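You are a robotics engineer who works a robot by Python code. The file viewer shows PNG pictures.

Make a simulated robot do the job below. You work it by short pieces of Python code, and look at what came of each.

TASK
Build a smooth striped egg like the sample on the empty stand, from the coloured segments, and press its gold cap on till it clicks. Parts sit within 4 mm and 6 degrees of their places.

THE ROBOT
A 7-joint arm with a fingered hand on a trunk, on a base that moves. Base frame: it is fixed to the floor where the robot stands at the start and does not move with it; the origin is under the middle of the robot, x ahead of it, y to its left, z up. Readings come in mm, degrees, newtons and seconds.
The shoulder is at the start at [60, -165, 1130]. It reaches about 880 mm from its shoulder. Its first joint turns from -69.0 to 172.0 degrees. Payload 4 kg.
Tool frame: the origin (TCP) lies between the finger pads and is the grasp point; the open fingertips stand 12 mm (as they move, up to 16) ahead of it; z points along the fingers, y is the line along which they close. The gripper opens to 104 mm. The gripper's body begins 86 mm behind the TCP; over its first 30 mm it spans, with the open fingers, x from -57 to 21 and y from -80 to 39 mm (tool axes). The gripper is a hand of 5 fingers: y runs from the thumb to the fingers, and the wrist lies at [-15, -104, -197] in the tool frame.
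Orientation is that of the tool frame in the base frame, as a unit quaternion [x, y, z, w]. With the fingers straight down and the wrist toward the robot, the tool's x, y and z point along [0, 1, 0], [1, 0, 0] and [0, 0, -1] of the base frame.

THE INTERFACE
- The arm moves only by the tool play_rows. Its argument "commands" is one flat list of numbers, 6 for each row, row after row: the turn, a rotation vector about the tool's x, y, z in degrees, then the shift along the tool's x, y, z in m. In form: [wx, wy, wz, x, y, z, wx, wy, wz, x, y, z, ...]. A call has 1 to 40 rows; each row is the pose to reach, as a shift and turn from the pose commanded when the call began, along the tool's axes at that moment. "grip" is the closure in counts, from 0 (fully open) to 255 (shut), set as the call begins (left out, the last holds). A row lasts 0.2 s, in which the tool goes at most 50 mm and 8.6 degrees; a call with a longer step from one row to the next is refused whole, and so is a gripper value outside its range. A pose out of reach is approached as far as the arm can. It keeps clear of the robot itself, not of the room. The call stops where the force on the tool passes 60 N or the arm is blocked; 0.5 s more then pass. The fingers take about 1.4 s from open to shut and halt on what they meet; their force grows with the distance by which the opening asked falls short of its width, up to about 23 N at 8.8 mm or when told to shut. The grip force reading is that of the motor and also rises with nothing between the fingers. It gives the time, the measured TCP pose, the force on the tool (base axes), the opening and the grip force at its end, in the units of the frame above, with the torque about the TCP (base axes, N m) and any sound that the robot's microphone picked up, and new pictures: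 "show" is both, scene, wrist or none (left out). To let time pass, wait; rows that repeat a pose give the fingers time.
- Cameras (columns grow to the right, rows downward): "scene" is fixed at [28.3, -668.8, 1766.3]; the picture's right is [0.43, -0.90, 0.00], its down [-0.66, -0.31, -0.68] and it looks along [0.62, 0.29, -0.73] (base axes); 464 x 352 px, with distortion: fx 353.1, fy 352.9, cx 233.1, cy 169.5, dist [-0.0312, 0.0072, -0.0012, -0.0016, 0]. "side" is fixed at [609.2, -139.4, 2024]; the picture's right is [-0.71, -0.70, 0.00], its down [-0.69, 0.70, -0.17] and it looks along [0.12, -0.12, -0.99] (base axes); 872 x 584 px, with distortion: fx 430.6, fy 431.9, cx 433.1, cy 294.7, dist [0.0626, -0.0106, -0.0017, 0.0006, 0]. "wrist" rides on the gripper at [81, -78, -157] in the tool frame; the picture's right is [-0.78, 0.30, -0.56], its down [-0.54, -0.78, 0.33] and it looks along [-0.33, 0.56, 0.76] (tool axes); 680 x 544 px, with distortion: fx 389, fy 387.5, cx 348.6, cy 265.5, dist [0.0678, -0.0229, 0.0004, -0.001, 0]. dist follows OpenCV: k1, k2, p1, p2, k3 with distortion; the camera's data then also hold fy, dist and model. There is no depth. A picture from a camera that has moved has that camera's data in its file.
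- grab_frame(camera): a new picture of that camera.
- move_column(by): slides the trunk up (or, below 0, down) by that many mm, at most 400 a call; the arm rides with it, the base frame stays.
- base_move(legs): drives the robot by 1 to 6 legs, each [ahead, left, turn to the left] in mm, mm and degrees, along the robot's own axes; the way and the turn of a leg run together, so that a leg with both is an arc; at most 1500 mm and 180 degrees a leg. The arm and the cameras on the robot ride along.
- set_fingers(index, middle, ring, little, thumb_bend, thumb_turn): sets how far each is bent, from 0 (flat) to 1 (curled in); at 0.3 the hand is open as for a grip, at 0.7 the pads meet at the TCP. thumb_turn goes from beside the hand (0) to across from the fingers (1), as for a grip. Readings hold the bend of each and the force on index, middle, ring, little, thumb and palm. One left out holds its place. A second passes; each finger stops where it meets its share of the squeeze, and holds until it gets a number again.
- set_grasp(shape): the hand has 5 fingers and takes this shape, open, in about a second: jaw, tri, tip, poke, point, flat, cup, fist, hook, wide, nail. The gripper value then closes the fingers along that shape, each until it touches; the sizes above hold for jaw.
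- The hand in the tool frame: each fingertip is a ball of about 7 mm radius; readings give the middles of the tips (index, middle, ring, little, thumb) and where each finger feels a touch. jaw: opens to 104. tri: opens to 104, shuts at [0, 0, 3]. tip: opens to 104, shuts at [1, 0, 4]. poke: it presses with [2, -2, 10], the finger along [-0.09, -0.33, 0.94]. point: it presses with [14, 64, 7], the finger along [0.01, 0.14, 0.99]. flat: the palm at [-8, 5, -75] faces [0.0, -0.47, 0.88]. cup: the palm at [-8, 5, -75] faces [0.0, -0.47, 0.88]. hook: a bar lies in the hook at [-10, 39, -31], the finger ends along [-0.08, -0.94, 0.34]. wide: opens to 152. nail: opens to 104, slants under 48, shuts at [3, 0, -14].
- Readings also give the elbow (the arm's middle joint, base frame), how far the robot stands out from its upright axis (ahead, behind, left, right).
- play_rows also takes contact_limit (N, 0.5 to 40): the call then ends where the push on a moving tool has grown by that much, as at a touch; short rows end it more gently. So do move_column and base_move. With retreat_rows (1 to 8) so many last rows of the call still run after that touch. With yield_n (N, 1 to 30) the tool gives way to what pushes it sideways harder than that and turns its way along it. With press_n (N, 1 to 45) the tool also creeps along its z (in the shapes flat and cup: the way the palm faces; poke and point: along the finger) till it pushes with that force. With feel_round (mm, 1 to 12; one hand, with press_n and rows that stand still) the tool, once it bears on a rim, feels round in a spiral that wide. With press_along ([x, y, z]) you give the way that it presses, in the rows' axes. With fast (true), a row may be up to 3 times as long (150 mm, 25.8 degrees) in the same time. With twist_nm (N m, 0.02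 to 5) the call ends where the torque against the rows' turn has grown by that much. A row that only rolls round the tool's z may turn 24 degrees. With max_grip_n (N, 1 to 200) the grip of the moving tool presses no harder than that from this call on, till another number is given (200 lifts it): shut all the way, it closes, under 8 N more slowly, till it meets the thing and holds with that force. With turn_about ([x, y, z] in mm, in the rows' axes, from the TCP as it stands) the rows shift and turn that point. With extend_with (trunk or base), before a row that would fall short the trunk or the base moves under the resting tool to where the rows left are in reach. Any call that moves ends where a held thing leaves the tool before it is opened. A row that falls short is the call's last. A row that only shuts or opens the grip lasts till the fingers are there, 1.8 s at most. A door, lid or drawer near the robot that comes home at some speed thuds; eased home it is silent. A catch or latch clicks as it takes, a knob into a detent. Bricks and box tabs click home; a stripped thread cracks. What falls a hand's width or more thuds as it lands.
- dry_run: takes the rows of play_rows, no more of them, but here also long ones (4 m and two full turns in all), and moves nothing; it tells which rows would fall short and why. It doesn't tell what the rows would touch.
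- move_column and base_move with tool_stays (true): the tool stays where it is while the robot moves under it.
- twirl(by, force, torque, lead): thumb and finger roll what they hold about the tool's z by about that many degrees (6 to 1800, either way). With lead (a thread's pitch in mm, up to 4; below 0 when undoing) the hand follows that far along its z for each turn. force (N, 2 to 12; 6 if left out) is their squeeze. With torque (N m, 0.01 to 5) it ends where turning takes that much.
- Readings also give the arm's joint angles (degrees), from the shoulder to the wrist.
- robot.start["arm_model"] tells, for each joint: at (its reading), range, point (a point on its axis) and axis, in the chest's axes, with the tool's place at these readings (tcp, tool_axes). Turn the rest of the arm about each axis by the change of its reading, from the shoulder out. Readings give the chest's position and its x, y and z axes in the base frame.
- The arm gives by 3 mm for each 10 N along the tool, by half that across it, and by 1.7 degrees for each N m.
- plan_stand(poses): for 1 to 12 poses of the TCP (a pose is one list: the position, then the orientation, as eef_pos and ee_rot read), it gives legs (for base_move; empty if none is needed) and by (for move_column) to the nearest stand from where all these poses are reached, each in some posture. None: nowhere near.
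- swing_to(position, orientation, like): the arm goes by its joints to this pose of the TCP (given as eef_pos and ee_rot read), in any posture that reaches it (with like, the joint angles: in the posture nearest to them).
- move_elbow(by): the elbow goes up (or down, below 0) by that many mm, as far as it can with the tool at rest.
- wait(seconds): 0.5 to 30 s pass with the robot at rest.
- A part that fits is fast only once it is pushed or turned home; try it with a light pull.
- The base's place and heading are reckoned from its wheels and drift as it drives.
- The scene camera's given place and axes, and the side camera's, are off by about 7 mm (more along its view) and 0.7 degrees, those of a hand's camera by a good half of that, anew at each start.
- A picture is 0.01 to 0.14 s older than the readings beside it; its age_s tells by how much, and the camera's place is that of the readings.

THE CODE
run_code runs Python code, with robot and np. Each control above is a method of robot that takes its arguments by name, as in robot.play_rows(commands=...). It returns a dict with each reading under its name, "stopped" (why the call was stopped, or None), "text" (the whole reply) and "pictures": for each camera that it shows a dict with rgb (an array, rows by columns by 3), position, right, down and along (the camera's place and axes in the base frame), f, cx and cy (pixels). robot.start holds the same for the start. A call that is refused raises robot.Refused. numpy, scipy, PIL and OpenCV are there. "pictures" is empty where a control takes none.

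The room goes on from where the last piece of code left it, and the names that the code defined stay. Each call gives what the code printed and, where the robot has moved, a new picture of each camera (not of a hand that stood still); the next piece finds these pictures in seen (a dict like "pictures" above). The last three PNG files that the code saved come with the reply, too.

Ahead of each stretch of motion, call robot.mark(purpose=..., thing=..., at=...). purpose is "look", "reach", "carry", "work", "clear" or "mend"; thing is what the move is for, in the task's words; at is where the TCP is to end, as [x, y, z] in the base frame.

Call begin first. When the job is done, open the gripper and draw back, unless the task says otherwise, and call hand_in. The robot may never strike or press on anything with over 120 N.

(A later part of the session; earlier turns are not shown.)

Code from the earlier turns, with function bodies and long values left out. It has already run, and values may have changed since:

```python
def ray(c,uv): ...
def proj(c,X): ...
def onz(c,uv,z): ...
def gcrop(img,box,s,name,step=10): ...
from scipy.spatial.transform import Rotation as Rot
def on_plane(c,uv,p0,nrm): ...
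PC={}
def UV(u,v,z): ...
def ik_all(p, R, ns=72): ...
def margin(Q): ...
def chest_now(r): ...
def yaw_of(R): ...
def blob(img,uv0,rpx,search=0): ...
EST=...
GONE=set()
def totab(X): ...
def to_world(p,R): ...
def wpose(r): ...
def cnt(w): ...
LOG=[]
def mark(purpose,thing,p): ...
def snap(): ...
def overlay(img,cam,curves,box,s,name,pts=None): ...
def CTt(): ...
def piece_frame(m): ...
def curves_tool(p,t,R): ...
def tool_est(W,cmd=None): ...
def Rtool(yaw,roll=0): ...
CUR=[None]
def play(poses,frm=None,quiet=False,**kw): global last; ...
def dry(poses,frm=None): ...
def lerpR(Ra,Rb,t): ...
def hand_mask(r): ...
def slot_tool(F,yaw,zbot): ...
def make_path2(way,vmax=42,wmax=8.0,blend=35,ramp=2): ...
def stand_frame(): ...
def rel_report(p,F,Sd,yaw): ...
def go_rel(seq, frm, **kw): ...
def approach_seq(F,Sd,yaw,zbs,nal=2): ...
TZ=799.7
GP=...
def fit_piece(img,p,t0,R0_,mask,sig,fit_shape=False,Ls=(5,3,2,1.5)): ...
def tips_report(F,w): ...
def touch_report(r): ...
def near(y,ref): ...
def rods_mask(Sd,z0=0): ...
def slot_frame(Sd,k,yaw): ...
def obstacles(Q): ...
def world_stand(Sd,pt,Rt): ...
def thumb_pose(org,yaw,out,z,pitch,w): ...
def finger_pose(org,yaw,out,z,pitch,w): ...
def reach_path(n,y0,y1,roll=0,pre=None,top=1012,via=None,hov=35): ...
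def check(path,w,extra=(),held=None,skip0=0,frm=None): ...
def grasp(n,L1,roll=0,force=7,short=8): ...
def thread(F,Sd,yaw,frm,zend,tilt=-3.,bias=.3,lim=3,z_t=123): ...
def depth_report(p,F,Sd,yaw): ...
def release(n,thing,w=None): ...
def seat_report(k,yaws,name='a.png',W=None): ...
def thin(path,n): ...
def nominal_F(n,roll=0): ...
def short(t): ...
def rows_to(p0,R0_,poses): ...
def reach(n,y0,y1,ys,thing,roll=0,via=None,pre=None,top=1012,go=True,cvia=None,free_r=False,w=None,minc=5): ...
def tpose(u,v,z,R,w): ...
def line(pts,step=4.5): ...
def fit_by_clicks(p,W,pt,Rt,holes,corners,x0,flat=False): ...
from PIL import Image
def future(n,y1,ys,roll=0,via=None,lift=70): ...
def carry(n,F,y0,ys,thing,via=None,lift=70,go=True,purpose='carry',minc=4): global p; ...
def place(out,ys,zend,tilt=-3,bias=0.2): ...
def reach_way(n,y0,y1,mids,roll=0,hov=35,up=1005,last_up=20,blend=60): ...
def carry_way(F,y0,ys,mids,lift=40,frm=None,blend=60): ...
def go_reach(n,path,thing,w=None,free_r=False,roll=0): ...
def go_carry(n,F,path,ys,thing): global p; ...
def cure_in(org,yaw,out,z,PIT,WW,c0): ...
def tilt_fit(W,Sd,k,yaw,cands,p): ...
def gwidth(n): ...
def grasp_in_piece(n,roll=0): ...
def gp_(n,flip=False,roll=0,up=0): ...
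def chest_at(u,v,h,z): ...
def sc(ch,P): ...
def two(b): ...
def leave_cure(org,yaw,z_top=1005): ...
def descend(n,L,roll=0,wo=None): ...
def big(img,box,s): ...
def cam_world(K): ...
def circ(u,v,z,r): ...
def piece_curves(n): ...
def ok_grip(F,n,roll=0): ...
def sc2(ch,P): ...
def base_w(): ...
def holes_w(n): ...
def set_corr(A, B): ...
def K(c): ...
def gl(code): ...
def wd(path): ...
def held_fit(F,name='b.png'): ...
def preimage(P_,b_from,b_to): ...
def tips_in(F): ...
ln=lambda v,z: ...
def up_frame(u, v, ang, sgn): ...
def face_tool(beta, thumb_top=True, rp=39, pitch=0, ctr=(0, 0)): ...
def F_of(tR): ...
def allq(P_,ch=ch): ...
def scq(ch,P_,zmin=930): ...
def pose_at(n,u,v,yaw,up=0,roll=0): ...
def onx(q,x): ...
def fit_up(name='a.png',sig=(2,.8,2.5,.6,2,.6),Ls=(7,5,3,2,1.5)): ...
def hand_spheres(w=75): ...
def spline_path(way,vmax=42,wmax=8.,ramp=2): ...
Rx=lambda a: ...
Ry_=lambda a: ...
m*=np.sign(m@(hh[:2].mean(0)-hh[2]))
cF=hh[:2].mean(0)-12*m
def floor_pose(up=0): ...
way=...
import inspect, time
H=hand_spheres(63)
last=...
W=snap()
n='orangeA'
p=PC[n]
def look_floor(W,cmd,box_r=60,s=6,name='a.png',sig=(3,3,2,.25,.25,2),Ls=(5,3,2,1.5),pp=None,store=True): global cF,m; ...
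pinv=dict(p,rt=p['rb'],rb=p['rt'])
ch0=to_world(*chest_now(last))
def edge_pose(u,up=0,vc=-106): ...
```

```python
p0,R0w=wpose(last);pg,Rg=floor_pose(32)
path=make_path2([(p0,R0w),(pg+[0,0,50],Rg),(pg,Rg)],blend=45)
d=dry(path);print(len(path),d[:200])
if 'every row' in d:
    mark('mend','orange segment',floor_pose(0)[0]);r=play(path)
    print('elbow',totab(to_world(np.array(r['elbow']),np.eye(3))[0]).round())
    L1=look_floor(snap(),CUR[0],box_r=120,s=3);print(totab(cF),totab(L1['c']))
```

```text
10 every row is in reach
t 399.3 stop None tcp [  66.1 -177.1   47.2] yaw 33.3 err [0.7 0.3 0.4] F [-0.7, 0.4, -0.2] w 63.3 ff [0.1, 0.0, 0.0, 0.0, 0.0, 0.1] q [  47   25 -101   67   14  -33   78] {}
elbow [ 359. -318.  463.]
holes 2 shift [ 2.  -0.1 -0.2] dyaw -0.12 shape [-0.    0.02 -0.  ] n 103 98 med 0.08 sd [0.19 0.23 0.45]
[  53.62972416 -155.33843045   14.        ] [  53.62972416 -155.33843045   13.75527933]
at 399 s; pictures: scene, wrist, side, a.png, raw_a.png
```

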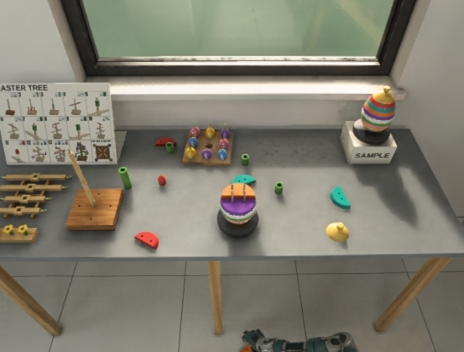

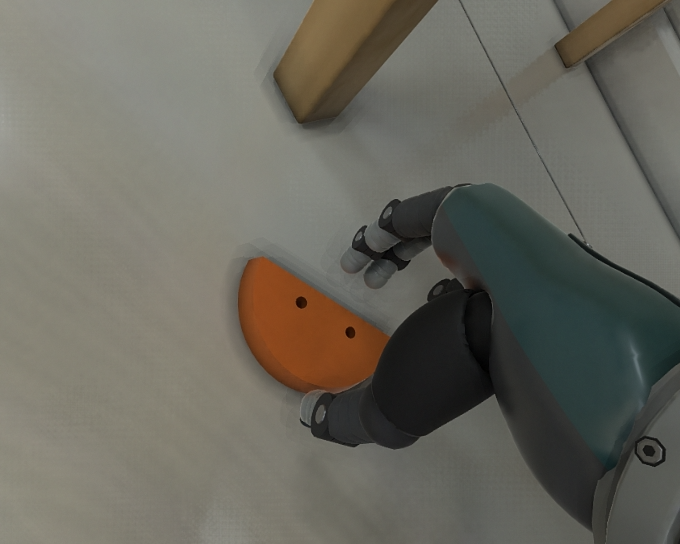

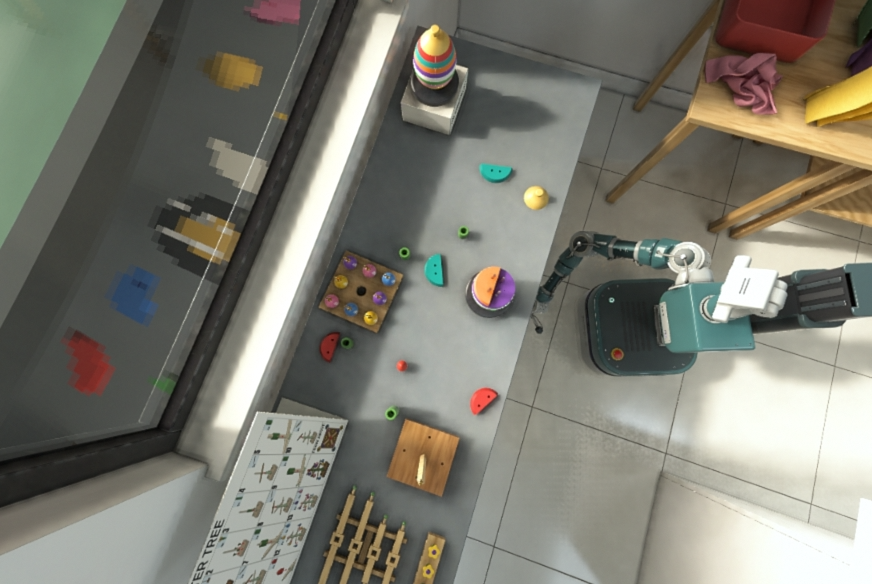

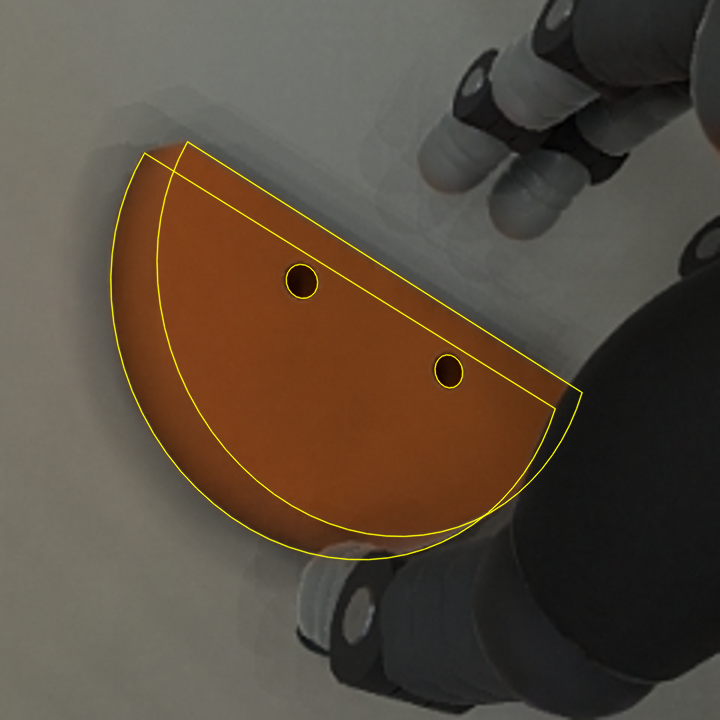

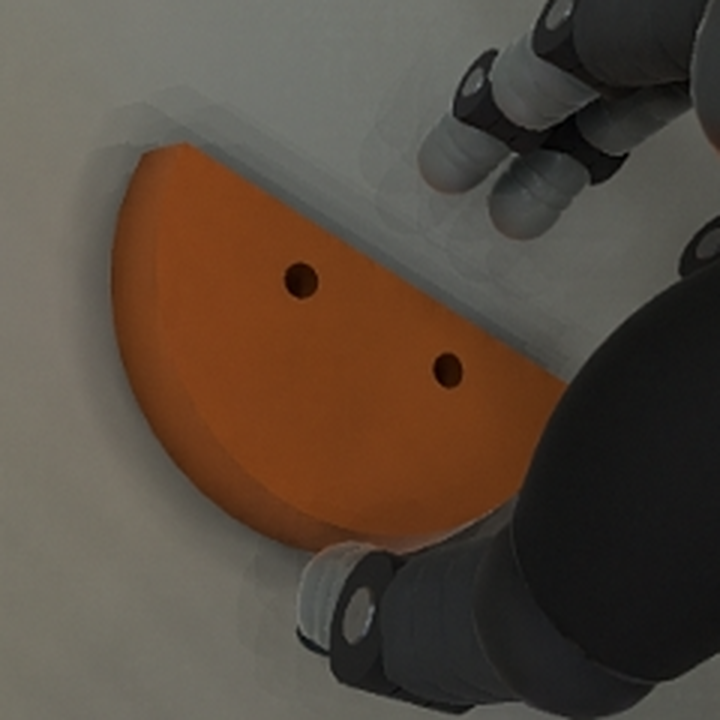

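```python
r=descend(n,L1)
L2=look_floor(snap(),CUR[0],name=None,sig=(2,2,1,.25,.25,1.5),Ls=(3,2,1.5));tips_report(L2,gwidth(n));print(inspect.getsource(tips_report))
print(tips_in(L2).round(1))
p0,R0w=CUR[0];pe,Re=edge_pose(170,8,-98)
way=[(p0,R0w),(p0+[0,0,60],R0w),(UV(120,-240,600),lerpR(R0w,Re,.75)),(UV(150,-235,865),Re),(pe+[0,0,30],Re),(pe,Re)]
cpath=make_path2(way,blend=[50,150,40,25],ramp=3);print(len(cpath),dry(cpath)[:300])
H=hand_spheres(55)
for P_ in cpath:
    Q=totab(P_[0]+H[:,:3]@P_[1].T);dd=np.hypot(np.maximum(-133-Q[:,1],0),np.maximum(np.abs(Q[:,2]-760)-40,0))-H[:,3];print(totab(P_[0]).round(),dd.min().round(),end='; ')
```

```text
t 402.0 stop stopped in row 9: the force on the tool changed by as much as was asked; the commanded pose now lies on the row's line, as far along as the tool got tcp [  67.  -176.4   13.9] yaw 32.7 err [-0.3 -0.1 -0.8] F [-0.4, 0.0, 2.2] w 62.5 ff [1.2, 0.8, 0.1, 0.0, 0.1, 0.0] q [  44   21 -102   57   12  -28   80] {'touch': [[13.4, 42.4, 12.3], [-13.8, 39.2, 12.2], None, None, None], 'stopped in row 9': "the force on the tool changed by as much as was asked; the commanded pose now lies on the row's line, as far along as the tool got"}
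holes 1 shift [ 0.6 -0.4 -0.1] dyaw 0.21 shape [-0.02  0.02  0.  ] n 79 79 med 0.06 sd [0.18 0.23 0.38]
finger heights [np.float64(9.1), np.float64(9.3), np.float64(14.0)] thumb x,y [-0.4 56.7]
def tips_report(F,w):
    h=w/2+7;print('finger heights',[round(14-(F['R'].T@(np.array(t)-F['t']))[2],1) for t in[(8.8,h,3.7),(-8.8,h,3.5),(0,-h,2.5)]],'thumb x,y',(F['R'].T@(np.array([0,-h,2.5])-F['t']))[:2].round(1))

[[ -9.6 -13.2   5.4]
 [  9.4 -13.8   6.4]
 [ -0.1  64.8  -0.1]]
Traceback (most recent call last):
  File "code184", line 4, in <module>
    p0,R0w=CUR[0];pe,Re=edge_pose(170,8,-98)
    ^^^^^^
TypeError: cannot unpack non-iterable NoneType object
at 402 s; pictures: scene, wrist, side
```

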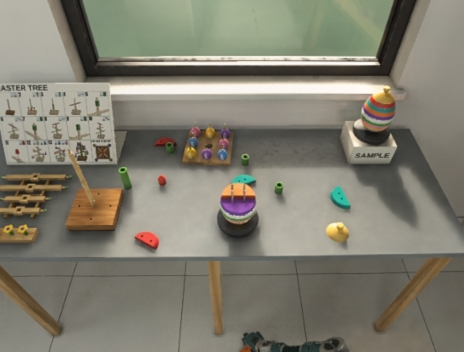

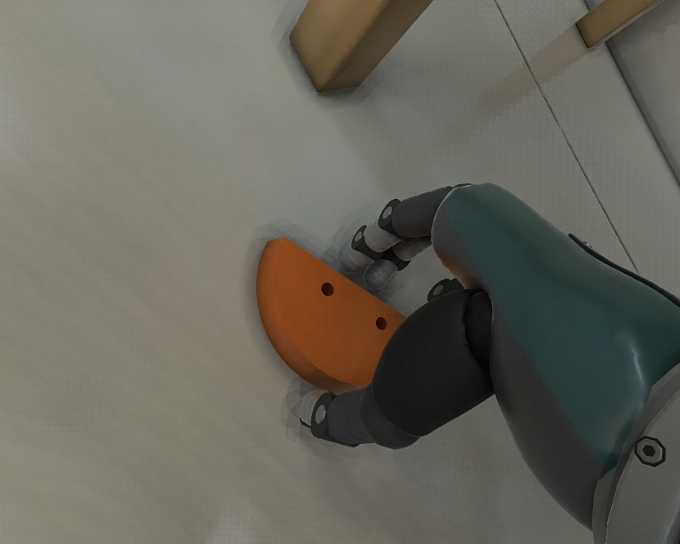

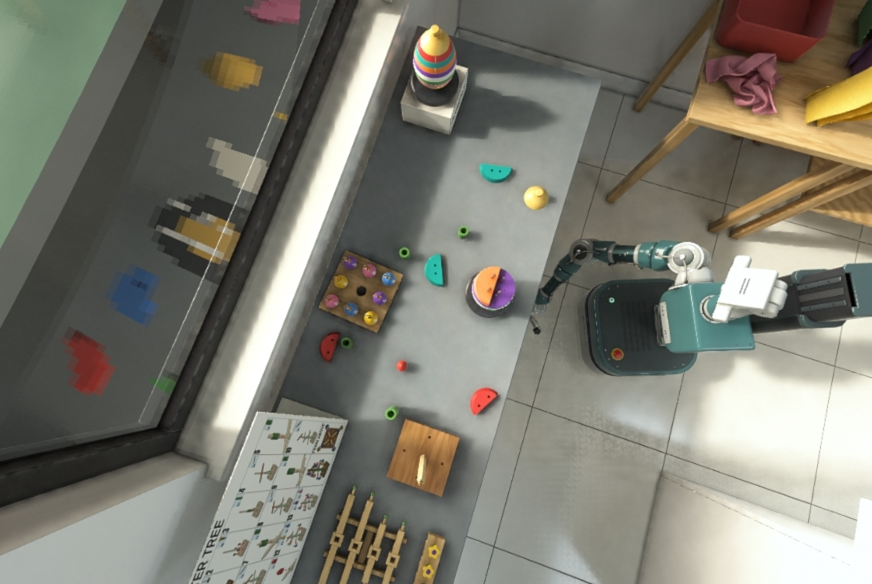

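```python
p0,R0w=wpose(last);pe,Re=edge_pose(170,8,-98)
def mk_cpath(p0,R0w):
    way=[(p0,R0w),(p0+[0,0,60],R0w),(UV(120,-240,600),lerpR(R0w,Re,.75)),(UV(150,-235,865),Re),(pe+[0,0,30],Re),(pe,Re)]
    return make_path2(way,blend=[50,150,40,25],ramp=3)
cpath=mk_cpath(p0,R0w);print(len(cpath),dry(cpath)[:600])
H=hand_spheres(55)
for P_ in cpath:
    Q=totab(P_[0]+H[:,:3]@P_[1].T);dd=np.hypot(np.maximum(-133-Q[:,1],0),np.maximum(np.abs(Q[:,2]-760)-40,0))-H[:,3];print(totab(P_[0]).round(),dd.min().round(),scq(to_world(*chest_now(last)),P_,0),wd([P_]))
```

```text
27 every row is in reach
[  67. -176.   24.] 450.0 46 [591]
[  67. -176.   45.] 431.0 48 [575]
[  68. -178.   75.] 401.0 52 [551]
[  71. -181.  116.] 364.0 56 [518]
[  75. -186.  156.] 327.0 51 [486]
[  79. -191.  196.] 292.0 44 [455]
[  83. -196.  237.] 258.0 37 [425]
[  87. -201.  277.] 226.0 31 [398]
[  92. -206.  318.] 196.0 25 [374]
[  96. -211.  358.] 170.0 21 [352]
[ 100. -216.  398.] 149.0 17 [335]
[ 104. -220.  439.] 134.0 15 [321]
[ 108. -225.  479.] 127.0 13 [313]
[ 112. -229.  519.] 105.0 13 [310]
[ 116. -233.  560.] 78.0 13 [314]
[ 120. -235.  601.] 61.0 15 [323]
[ 125. -237.  641.] 60.0 18 [338]
[ 129. -238.  682.] 44.0 22 [357]
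[ 134. -238.  722.] 44.0 25 [380]
[ 138. -237.  763.] 43.0 21 [406]
[ 143. -236.  804.] 50.0 18 [435]
[ 148. -232.  844.] 65.0 14 [466]
[ 156. -200.  861.] 56.0 15 [495]
[ 163. -160.  857.] 43.0 18 [514]
[ 169. -130.  850.] 36.0 20 [527]
[ 170. -123.  833.] 19.0 21 [520]
[ 170. -123.  823.] 8.0 21 [513]
at 402 s; pictures: scene, wrist, side
```

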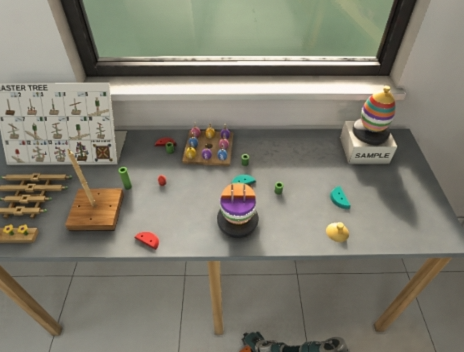

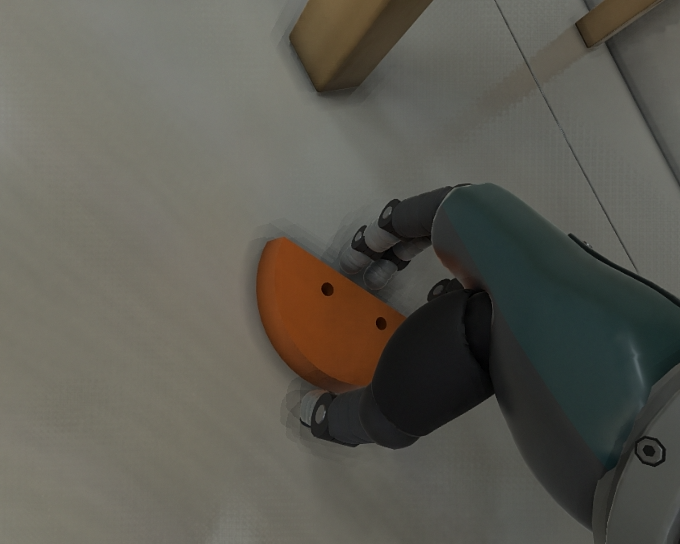

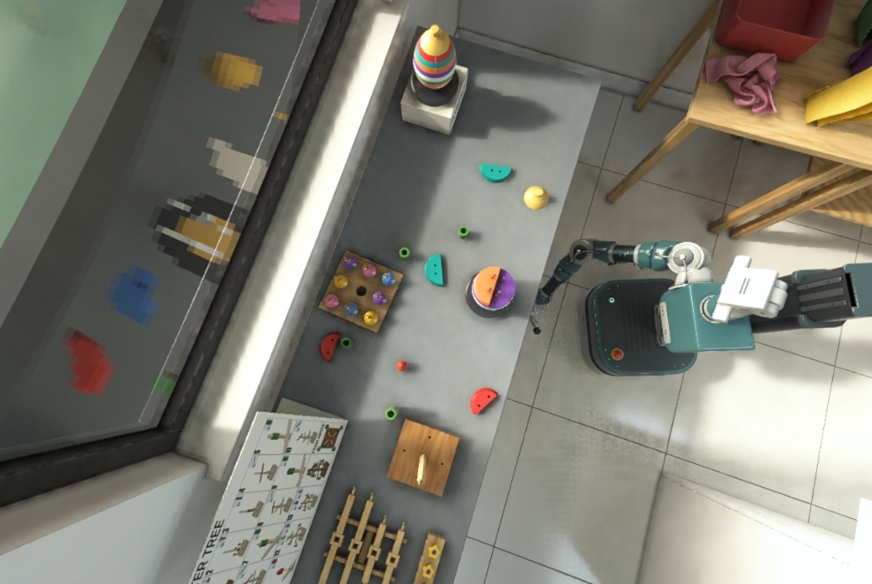

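```python
mark('mend','orange segment',wpose(last)[0])
t,R=grasp_in_piece(n);d=(L2['t']+L2['R']@t);print('d',d.round(2));d=np.r_[d[:2]*.8,0]
g=cnt(gwidth(n)-8);assert g>130
r=go_rel([(d,np.eye(3))]*7,wpose(last),grip=g,max_grip_n=10);touch_report(r)
W=snap();F=fit_piece(W['rgb'],p,L2['t']-d,L2['R'],hand_mask(last),(2,2,1.5,4,3,3),Ls=(6,4,2.5,2,1.5))
print('held',F['t'].round(1),'turned',np.degrees(Rot.from_matrix(L2['R'].T@F['R']).as_rotvec()).round(1),F['n'],F['nin'],tips_in(F).round(1))
overlay(W['rgb'],CTt(),curves_tool(p,F['t'],F['R']),(200,220,440,440),3,'b.png')
```

```text
d [-0.21 -0.02 -0.18]
t 405.0 stop None tcp [  68.  -175.3   14.7] yaw 32.7 err [ 1.3 -0.3  0.8] F [0.7, -0.5, -0.4] w 44.5 ff [2.8, 3.3, 0.1, 0.1, 6.0, 0.1] q [  44   21 -102   58   12  -29   80] {'mean force': [0.16, -0.07, 0.02], 'touch': [[9.2, 23.0, 4.1], [-8.7, 22.3, 3.4], None, None, [1.1, -27.2, 4.6]]}
 touch 0 [9.2, 23.0, 4.1] dist 5.0 down -11.0; touch 1 [-8.7, 22.3, 3.4] dist 5.9 down -10.0; touch 4 [1.1, -27.2, 4.6] dist 6.7 down 27.0;
held [ 0.2 22.6 -0.7] turned [ 0.2 -0.3  1.3] 52 52 [[-8.5 -4.8  5.8]
 [ 8.9 -5.4  4.9]
 [ 1.4 55.9 -0.9]]
at 405 s; pictures: scene, wrist, side, b.png
```

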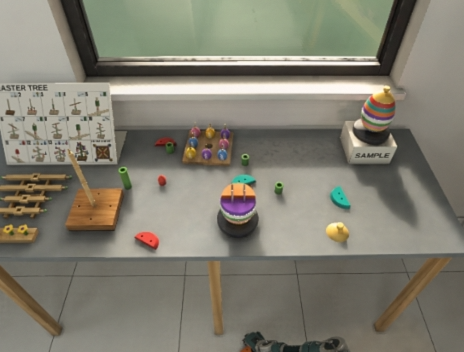

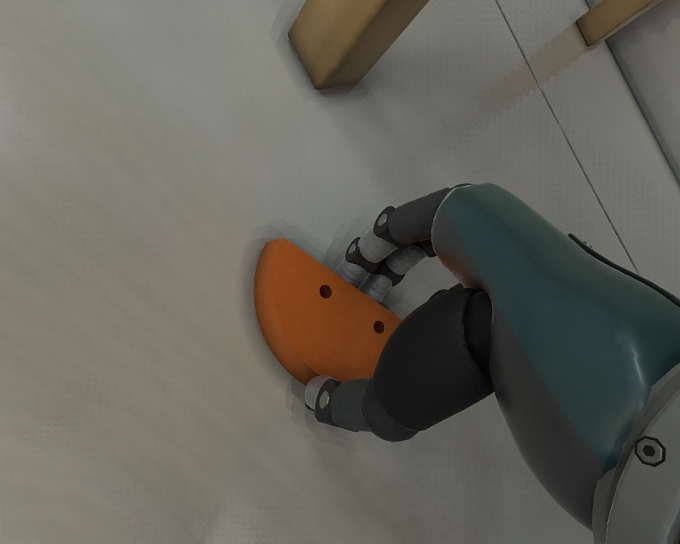

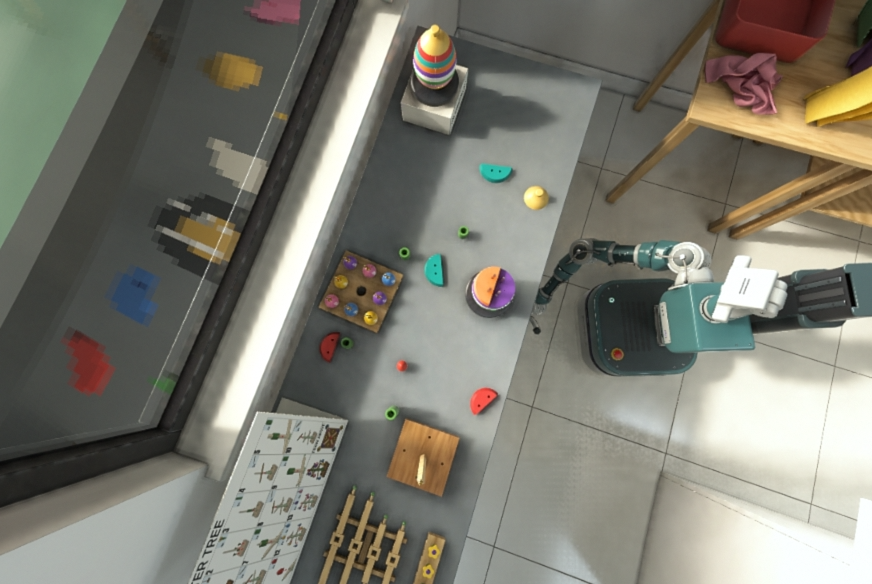

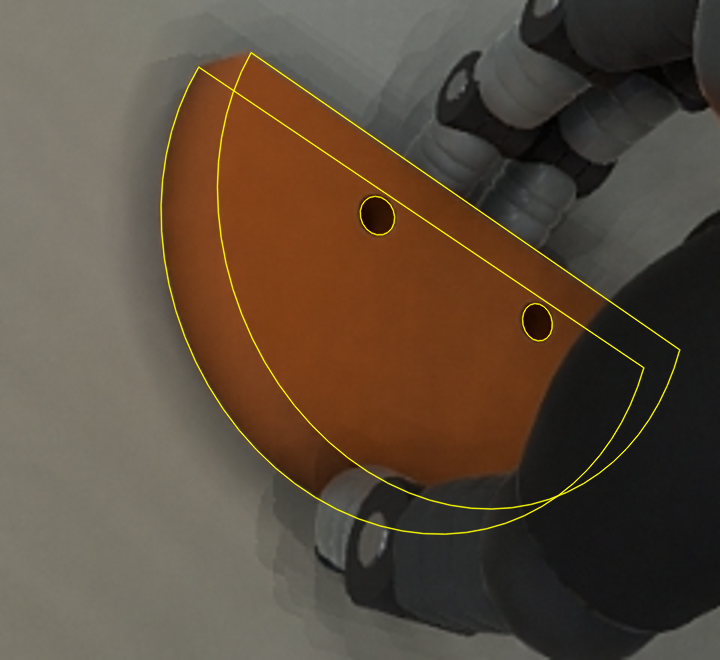

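```python
c0=CUR[0];F0=F
pe,Re=edge_pose(170,7,-98)
cpath=mk_cpath(c0[0]+[0,0,10],c0[1]);mk=hand_mask(last)
mark('mend','orange segment',edge_pose(170,0,-98)[0])
r=play([(c0[0]+[0,0,z],c0[1]) for z in (2,6,10)]);t0_=time.time()
W=snap();G=fit_piece(W['rgb'],p,F['t'],F['R'],mk,(1.5,1.5,1.5,4,3,2),Ls=(3,1.5));ti=tips_in(G);print(ti.round(1),G['nin'],'fit s',round(time.time()-t0_,2))
if not r['stopped'] and G['nin']>35 and ti[2,2]>-1.7 and r['width']>43.8:
    r=play(cpath);touch_report(r);Wtop=snap()
    if not r['stopped']:
        c1=CUR[0];r=play([(c1[0]-[0,0,z],c1[1]) for z in (2.5,4.5,6,7,8,9)],contact_limit=2.5)
else: print('slid; not carried')
```

```text
t 405.9 stop None tcp [  67.7 -175.6   23.4] yaw 32.5 err [ 0.9 -0.1 -0.5] F [0.1, -0.9, -0.1] w 44.5 ff [2.7, 3.4, 0.0, 0.0, 5.9, 0.0] q [  45   22 -102   60   13  -30   80] {'touch': [[9.3, 23.0, 4.3], [-8.4, 23.4, 5.0], None, None, [0.9, -26.8, 4.2]]}
[[-8.6 -4.6  5.7]
 [ 8.8 -5.3  4.7]
 [ 1.3 56.  -1.2]] 65 fit s 1.77
t 412.1 stop None tcp [ 169.9 -119.9  823.2] yaw 0.1 err [2.5 1.4 1.7] F [0.5, 0.0, -0.8] w 43.7 ff [2.1, 3.1, 0.0, 0.0, 5.0, 0.0] q [ 139   40 -101   84   95  -99   60] {'touch': [[7.9, 23.0, 4.0], [-9.3, 23.0, 4.0], None, None, [0.0, -27.2, 3.7]]}
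 touch 0 [7.9, 23.0, 4.0] dist 5.1 down -7.0; touch 1 [-9.3, 23.0, 4.0] dist 5.2 down -3.0; touch 4 [0.0, -27.2, 3.7] dist 4.8 down 18.0;
t 413.6 stop None tcp [ 168.3 -120.8  815.2] yaw 0.2 err [1.  2.4 2.7] F [0.4, -0.4, 1.5] w 43.7 ff [2.0, 3.3, 0.1, 0.0, 5.1, 0.0] q [ 139   40 -101   86   95  -98   61] {'touch': [[7.3, 22.6, 4.3], [-8.7, 22.7, 3.7], None, None, [-0.2, -27.2, 4.1]]}
at 414 s; pictures: scene, wrist, side
```

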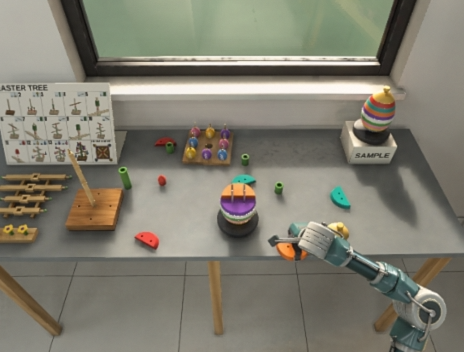

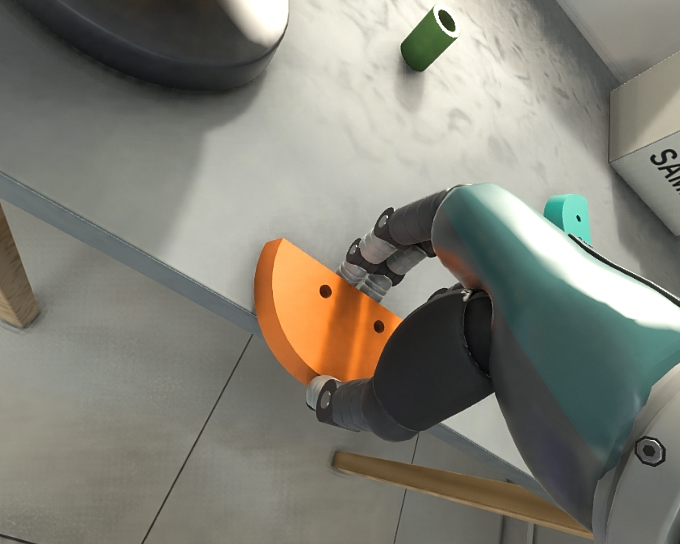

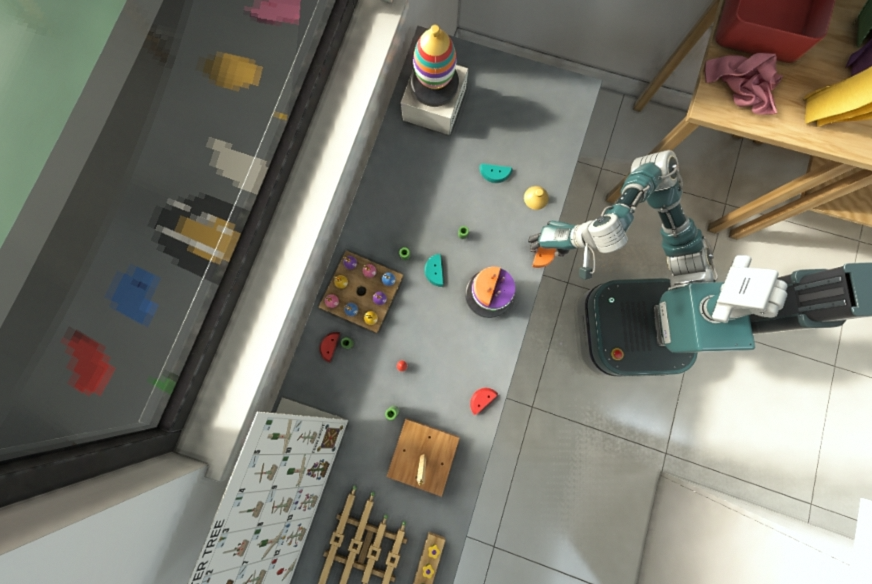

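```python
W=snap();F=held_fit(G,None);pt,Rt=tool_est(W,None)
print('piece',totab(pt+Rt@F['t']).round(1),'tilt',(Rt@F['R'][:,2]).round(3))
gcrop(W['rgb'],(0,160,280,350),4,'a.png',20);gcrop(W['rgb'],(400,400,560,510),6,'b.png',20)
```

```text
held [ 0.1 23.  -0.3] moved [0.1 0.2 0.2] turned [-0.2  1.1 -0. ] 73 73 tips [[-7.8, -4.7, 4.9], [8.8, -5.1, 4.6], [2.4, 54.6, 0.3]]
piece [168.5 -98.7 814.1] tilt [ 0.001  0.001 -1.   ]
at 414 s; pictures: a.png, b.png
```

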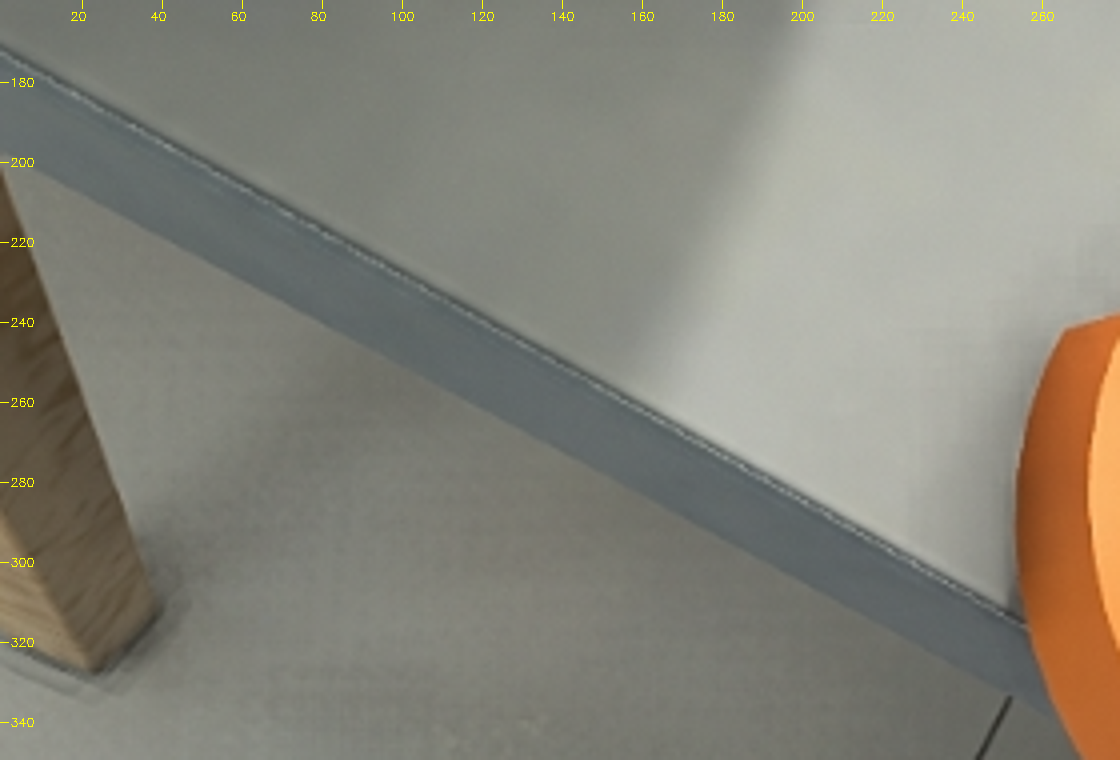

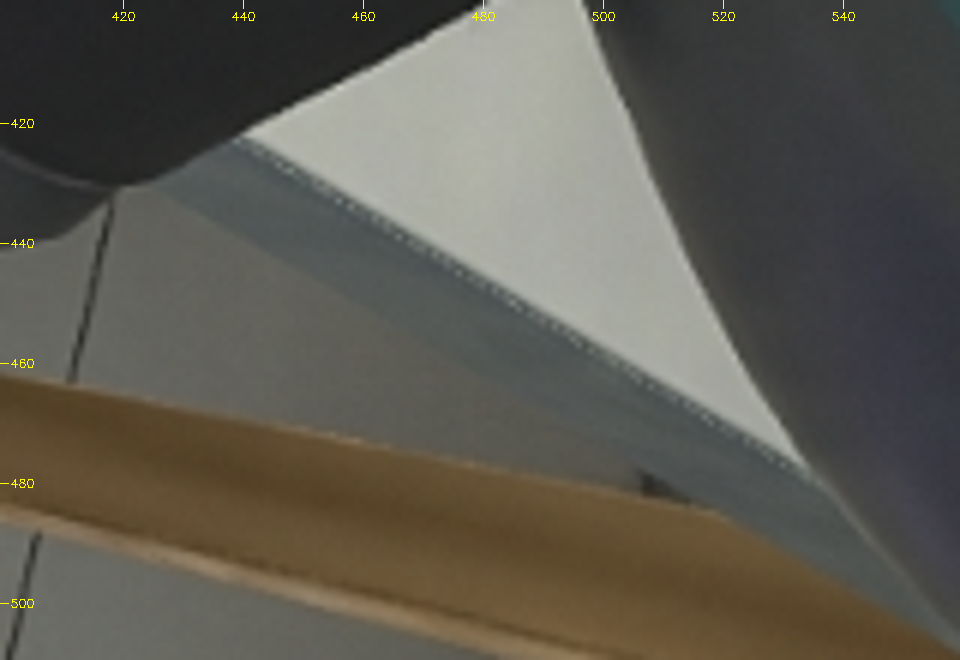

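```python
cw=cam_world((W,pt,Rt));zb=(pt+Rt@F['t'])[2]-14
px=np.array([[0,171.5],[100,227.5],[180,272.8],[250,312.5],[442,422],[480,443.7],[530,473.5]])
X=onz(cw,px,zb);print(totab(X).round(1))
Xp=((X-pt)@Rt-F['t'])@F['R'];print(Xp.round(1))
lo=np.array([[10,201],[100,249.5],[200,305],[440,439]]);d_=ray(cw,lo);o_=totab(cw['position']);dt=totab(cw['position']+d_)-o_
ve=totab(X)[:,1].mean();print('lower edge z',(o_[2]+dt[:,2]*(ve-o_[1])/dt[:,1]).round(1))
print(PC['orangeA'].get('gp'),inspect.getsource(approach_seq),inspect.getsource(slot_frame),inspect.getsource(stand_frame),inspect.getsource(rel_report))
```

```text
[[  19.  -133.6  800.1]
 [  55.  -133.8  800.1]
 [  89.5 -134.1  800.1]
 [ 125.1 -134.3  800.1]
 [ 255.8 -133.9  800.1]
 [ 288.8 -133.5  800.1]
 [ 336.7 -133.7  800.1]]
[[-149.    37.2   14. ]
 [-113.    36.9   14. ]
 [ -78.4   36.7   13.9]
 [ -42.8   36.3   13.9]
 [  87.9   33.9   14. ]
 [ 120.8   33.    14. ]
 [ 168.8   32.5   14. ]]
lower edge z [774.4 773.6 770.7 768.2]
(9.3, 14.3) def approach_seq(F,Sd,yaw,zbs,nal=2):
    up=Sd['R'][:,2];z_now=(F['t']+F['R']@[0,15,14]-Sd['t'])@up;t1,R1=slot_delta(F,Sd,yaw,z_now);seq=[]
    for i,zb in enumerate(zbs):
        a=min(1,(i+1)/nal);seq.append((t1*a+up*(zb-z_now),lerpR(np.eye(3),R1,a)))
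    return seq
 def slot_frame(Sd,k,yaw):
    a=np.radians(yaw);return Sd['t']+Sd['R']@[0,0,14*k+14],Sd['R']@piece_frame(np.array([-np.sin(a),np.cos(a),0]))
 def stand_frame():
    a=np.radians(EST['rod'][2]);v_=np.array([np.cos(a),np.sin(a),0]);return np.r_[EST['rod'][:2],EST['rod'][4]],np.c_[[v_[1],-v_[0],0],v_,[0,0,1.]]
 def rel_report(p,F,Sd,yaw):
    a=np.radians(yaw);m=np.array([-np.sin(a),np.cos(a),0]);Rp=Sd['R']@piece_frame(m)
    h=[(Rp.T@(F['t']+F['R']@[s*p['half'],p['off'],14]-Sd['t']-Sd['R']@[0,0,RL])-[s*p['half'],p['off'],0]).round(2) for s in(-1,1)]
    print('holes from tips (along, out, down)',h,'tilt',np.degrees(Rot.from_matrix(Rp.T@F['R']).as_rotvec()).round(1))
at 414 s; pictures: none, as the robot has not moved
```

```python
VE=-133.9
def face_pose(u,vc,yaw=180,beta=0,rp=41,up=0,back=0,pitch=0):
    Rp=piece_frame(Rtool(yaw)[:,1]);t,R=face_tool(beta,True,rp,pitch);Rw=Rp@R
    return UV(u,vc,TZ+14+up)+Rp@t-Rw[:,2]*back,Rw
Ff=F_of(face_tool(0,True,41))
PS=[face_pose(168,VE+28,back=45),face_pose(168,VE+28),face_pose(168,VE+28,up=150),slot_tool(Ff,180,150),slot_tool(Ff,180,105)]
print([totab(a).round() for a,b in PS],GP)
for B in [(185,-682,20),(180,-600,20),(180,-520,20)]:
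    for z in (1000,1080,1160,1232,1320):
        chz=chest_at(*B,z);print(B,z,[scq(chz,P_,850) for P_ in PS])
chz=chest_at(185,-682,20,1160)
for P_ in PS: print(allq(P_,chz))
```

```text
[array([ 168., -195.,  807.]), array([ 168., -150.,  807.]), array([ 168., -150.,  957.]), array([ -1., -47., 157.]), array([ -1., -47., 112.])] {'blue': (15.8, 11), 'yellow': (15.0, 11), 'pink': (9.8, 12.2), 'green': (9.8, 11.5), 'white': (10, 10.8), 'purple': (13.2, 10.3), 'orange': (15.6, 10.3), 'teal': (15.2, 10.3), 'red': (16.5, 10.2)}
(185, -682, 20) 1000 [2, 9, 7, -99, -99]
(185, -682, 20) 1080 [9, 15, 6, -99, -99]
(185, -682, 20) 1160 [20, 25, 9, -99, -99]
(185, -682, 20) 1232 [31, 36, 15, -99, -99]
(185, -682, 20) 1320 [47, 50, 26, -99, -99]
(180, -600, 20) 1000 [-6, -2, -4, -99, -99]
(180, -600, 20) 1080 [1, 5, -5, -99, -99]
(180, -600, 20) 1160 [12, 16, -1, -99, -99]
(180, -600, 20) 1232 [25, 28, 5, -99, -99]
(180, -600, 20) 1320 [42, 45, 17, -99, -99]
(180, -520, 20) 1000 [-11, -9, -11, -99, -99]
(180, -520, 20) 1080 [-1, 0, -13, -99, -99]
(180, -520, 20) 1160 [10, 11, -8, -99, -99]
(180, -520, 20) 1232 [22, 23, 0, -99, -99]
(180, -520, 20) 1320 [40, 41, 12, -99, -99]
[(20, [33, 43, -80, 124, -13, -95, -83]), (1, [89, 22, -145, 124, -162, 92, 151])]
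[(25, [36, 44, -78, 118, -8, -89, -84]), (0, [92, 24, -146, 118, -161, 84, 148])]
[(9, [112, 34, -137, 134, 34, -86, -46]), (9, [112, 34, -137, 134, -146, 86, 134])]
None
None
at 414 s; pictures: none, as the robot has not moved
```

```python
Z0=EST['rod'][4]
PS=[face_pose(168,VE+28,back=45),face_pose(168,VE+28),face_pose(168,VE+28,up=100),slot_tool(Ff,180,Z0+150),slot_tool(Ff,180,Z0+105)]
for B in [(185,-682,20),(180,-600,20),(180,-520,20)]:
    for z in (1232,1320,1400):
        chz=chest_at(*B,z);print(B,z,[scq(chz,P_,850) for P_ in PS])
chz=chest_at(185,-682,20,1360)
for P_ in PS: print(allq(P_,chz))
print(GONE,{k:(totab(PC[k]['c']).round(),round(PC[k]['yaw'])) for k in PC if k not in GONE})
```

```text
(185, -682, 20) 1232 [31, 36, 21, 33, 33]
(185, -682, 20) 1320 [47, 50, 34, 34, 37]
(185, -682, 20) 1400 [48, 49, 48, 36, 33]
(180, -600, 20) 1232 [25, 28, 12, 26, 25]
(180, -600, 20) 1320 [42, 45, 26, 26, 30]
(180, -600, 20) 1400 [45, 48, 41, 33, 34]
(180, -520, 20) 1232 [22, 23, 6, 20, 20]
(180, -520, 20) 1320 [40, 41, 21, 18, 23]
(180, -520, 20) 1400 [44, 45, 36, 29, 31]
[(49, [9, 28, -64, 86, -36, -66, -78]), (32, [-7, 15, -35, 86, 131, 51, 84])]
[(51, [17, 28, -68, 81, -31, -63, -76]), (28, [-1, 15, -34, 81, 136, 49, 81])]
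[(41, [11, 33, -55, 102, -26, -72, -94]), (18, [-5, 16, -29, 102, 145, 60, 64])]
[(37, [68, 15, -105, 79, 17, -77, -70]), (17, [23, -5, -30, 79, 145, 68, 55])]
[(36, [55, 14, -91, 72, 3, -74, -78]), (19, [23, -3, -33, 72, 144, 63, 63])]
{'blueA', 'greenB', 'purpleB', 'whiteA', 'whiteB', 'orangeB', 'greenA', 'yellowA', 'blueB', 'pinkA', 'pinkB', 'purpleA', 'yellowB'} {'orangeA': (array([314., 359., 814.]), -86), 'tealA': (array([376.,  90., 814.]), 101), 'tealB': (array([ 26., 148., 814.]), 23), 'redA': (array([-279.,  363.,  814.]), 0), 'redB': (array([-295.,  -84.,  814.]), -31)}
at 414 s; pictures: none, as the robot has not moved
```

```python
c1=CUR[0];ev=UV(0,1,0)-UV(0,0,0);eu=UV(1,0,0)-UV(0,0,0)
mark('mend','orange segment',c1[0]-ev*7.3)
r=play([(c1[0]-ev*a+[0,0,.4],c1[1]) for a in (1.5,4,6.3,7.3)])
W=snap();F=held_fit(F,None);pt,Rt=tool_est(W,None);print('piece',totab(pt+Rt@F['t']).round(1))
gcrop(W['rgb'],(160,220,420,420),4,'a.png',20)
```

```text
t 414.8 stop None tcp [ 168.  -128.8  815. ] yaw 0.1 err [0.2 2.3 2.1] F [0.0, -0.4, 1.3] w 43.9 ff [3.1, 3.3, 0.1, 0.1, 5.5, 0.0] q [ 139   41 -101   87   95  -99   62] {'touch': [[8.8, 24.0, 6.4], [-9.1, 22.6, 3.9], None, None, [0.5, -26.6, 4.1]]}
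held [ 0.2 23.3 -0.7] moved [ 0.1  0.3 -0.4] turned [0.2 0.2 0.5] 72 72 tips [[-7.7, -4.2, 5.3], [8.8, -4.8, 5.0], [2.0, 54.5, 0.7]]
piece [ 168.5 -105.3  814.4]
at 415 s; pictures: scene, wrist, side, a.png
```

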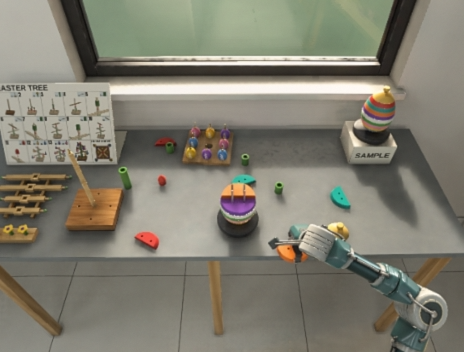

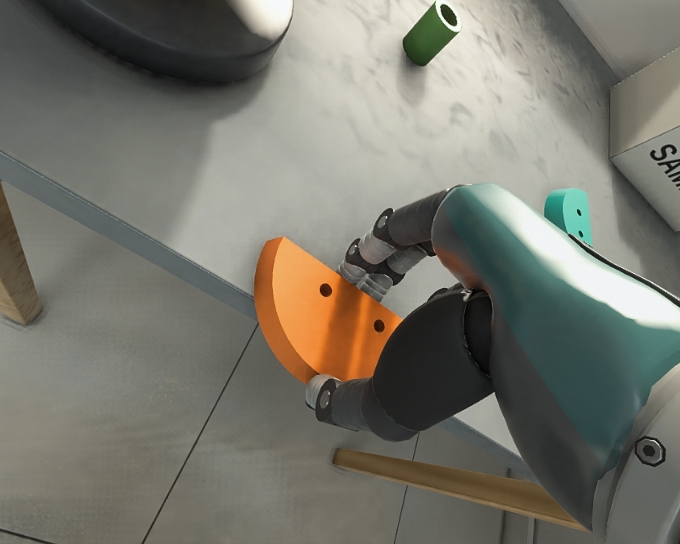

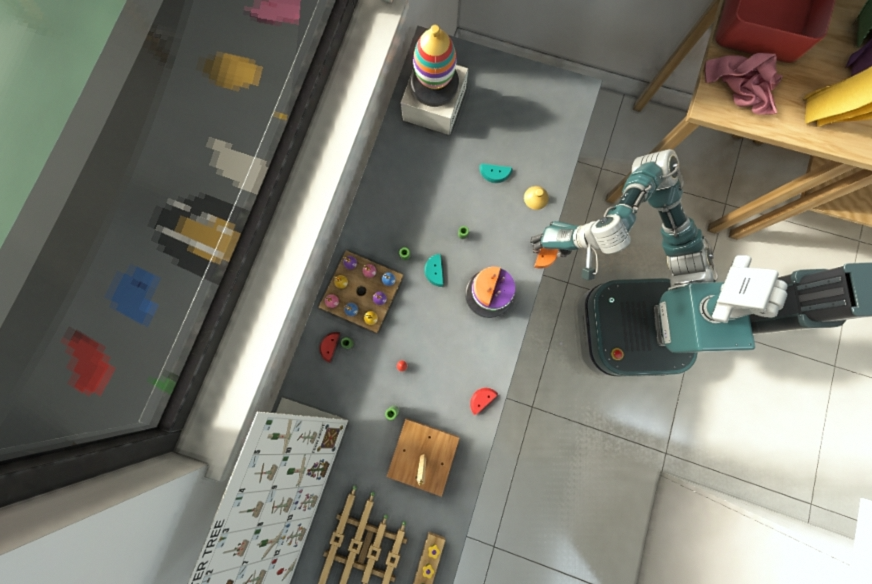

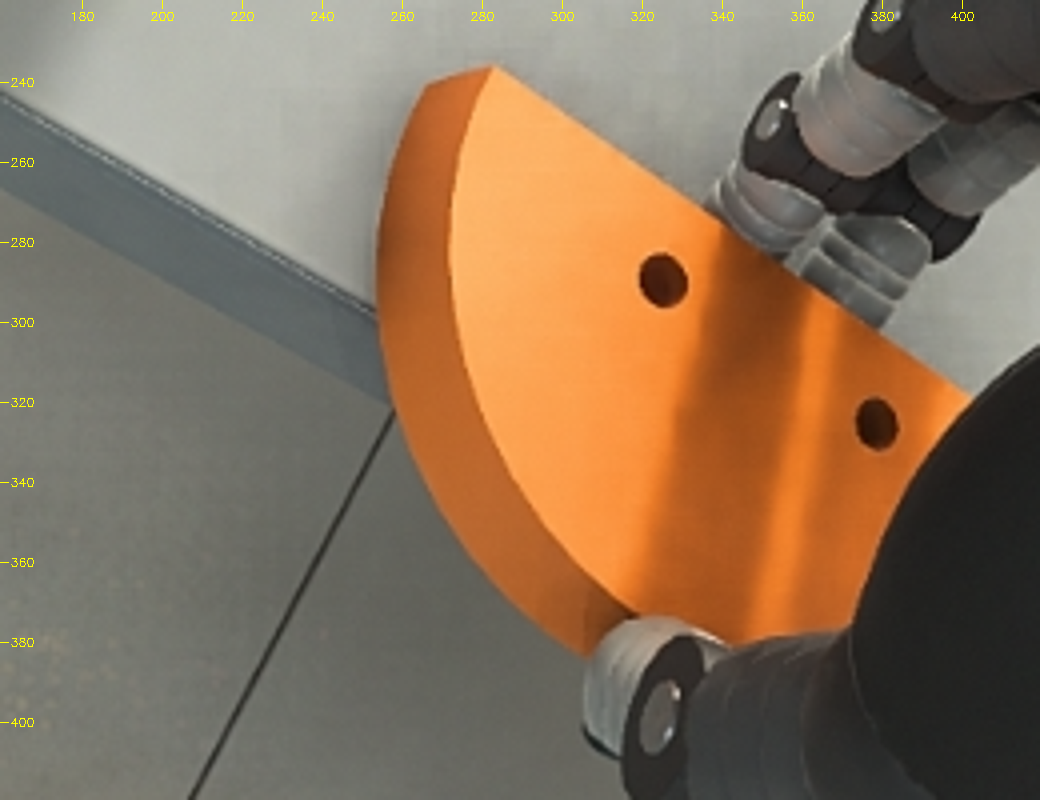

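```python
cw=cam_world((W,pt,Rt));zb=(pt+Rt@F['t'])[2]-14
X=onz(cw,np.array([[160,242.],[250,295.5]]),zb);Xp=((X-pt)@Rt-F['t'])@F['R'];print(totab(X).round(1),Xp.round(1))
ye=Xp[:,1].mean()-1
if ye>26.5:
    PC[n]['c']=np.r_[(pt+Rt@F['t'])[:2],TZ+14];m_=Rt@F['R'][:,1];m_[2]=0;PC[n]['m']=m_/np.linalg.norm(m_)
    c1=CUR[0];park=UV(168,-222,850);mark('clear','orange segment',park)
    g=cnt(58);r=play([c1]*2,grip=g)
    path=make_path2([c1,(c1[0]+[0,0,40],c1[1]),(park,c1[1])],blend=14,vmax=30);r=play(path)
    print(totab(PC[n]['c']))
```

```text
[[  75.8 -133.4  800.4]
 [ 121.2 -134.1  800.4]] [[-92.   30.5  13.7]
 [-46.5  30.   13.7]]
t 416.5 stop None tcp [ 167.5 -128.9  814.6] yaw 0.2 err [-0.   2.7  1.7] F [-0.4, 0.0, 1.7] w 58.5 ff [0.0, 1.1, 0.0, 0.0, 0.1, 0.0] q [ 139   41 -101   88   95  -99   62] {'mean force': [0.18, -0.12, 1.66], 'touch': [None, [-13.4, 34.6, 12.2], None, None, None]}
t 418.3 stop None tcp [ 166.9 -220.   850.1] yaw 0.1 err [1.3 1.9 0.1] F [-0.1, 0.3, 0.7] w 58.7 ff [0.0, 0.0, 0.0, 0.1, 0.0, 0.1] q [ 147   41  -97   95  103 -106   70] {}
[ 168.48404959 -105.29081155  813.7       ]
at 418 s; pictures: scene, wrist, side
```

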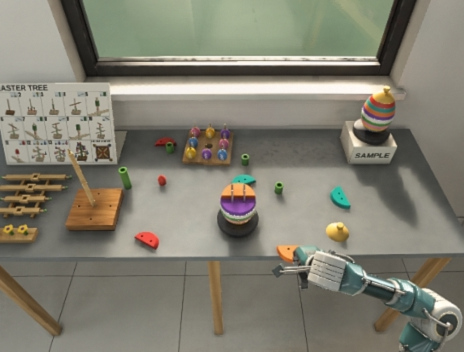

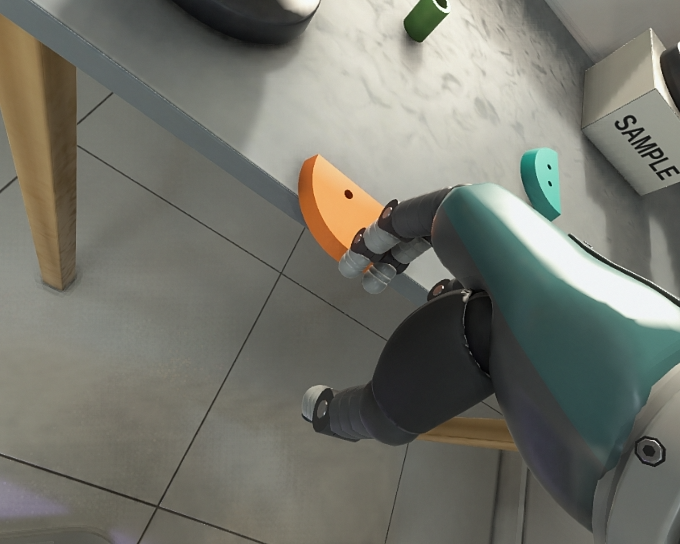

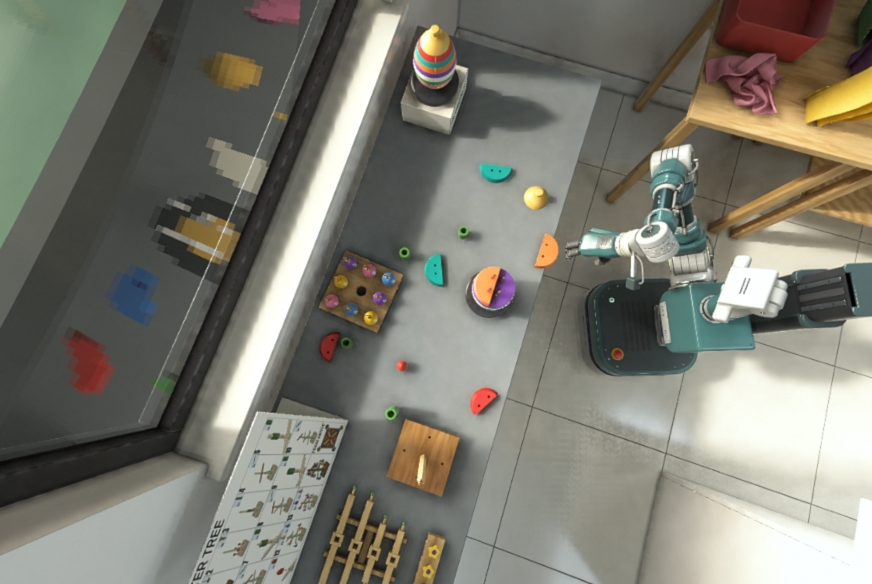

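```python
ch0=to_world(*chest_now(last));P_=wpose(last)
print([scq((ch0[0]*[1,1,0]+[0,0,z],ch0[1]),P_,0) for z in range(683,1400,70)])
mark('reach','orange segment',face_pose(168.5,-105.3)[0])
for by in (400,290):
    r=robot.move_column(by=by,tool_stays=True);last=r;LOG.append(r);CUR[0]=None
    print(r['stopped'],r['time'],totab(wpose(r)[0]).round(1),r['force'],r['chest position'],r['joint angles'])
    if r['stopped']: break
```

```text
[14, 17, 21, 17, 12, 9, 10, 14, 20, 29, 40]
None 424.6 [ 167.5 -220.3  849.4] [-0.4, 0.2, 0.0] [112.9, -867.6, 1081.6] [112.6, 50.4, -121.3, 134.1, 57.3, -79.2, 108.4]
None 428.8 [ 167.  -220.3  849. ] [0.4, 0.3, 0.2] [112.6, -868.7, 1231.9] [92.9, 43.3, -130.8, 124.4, 33.5, -72.0, 121.8]
at 429 s; pictures: scene, wrist, side
```

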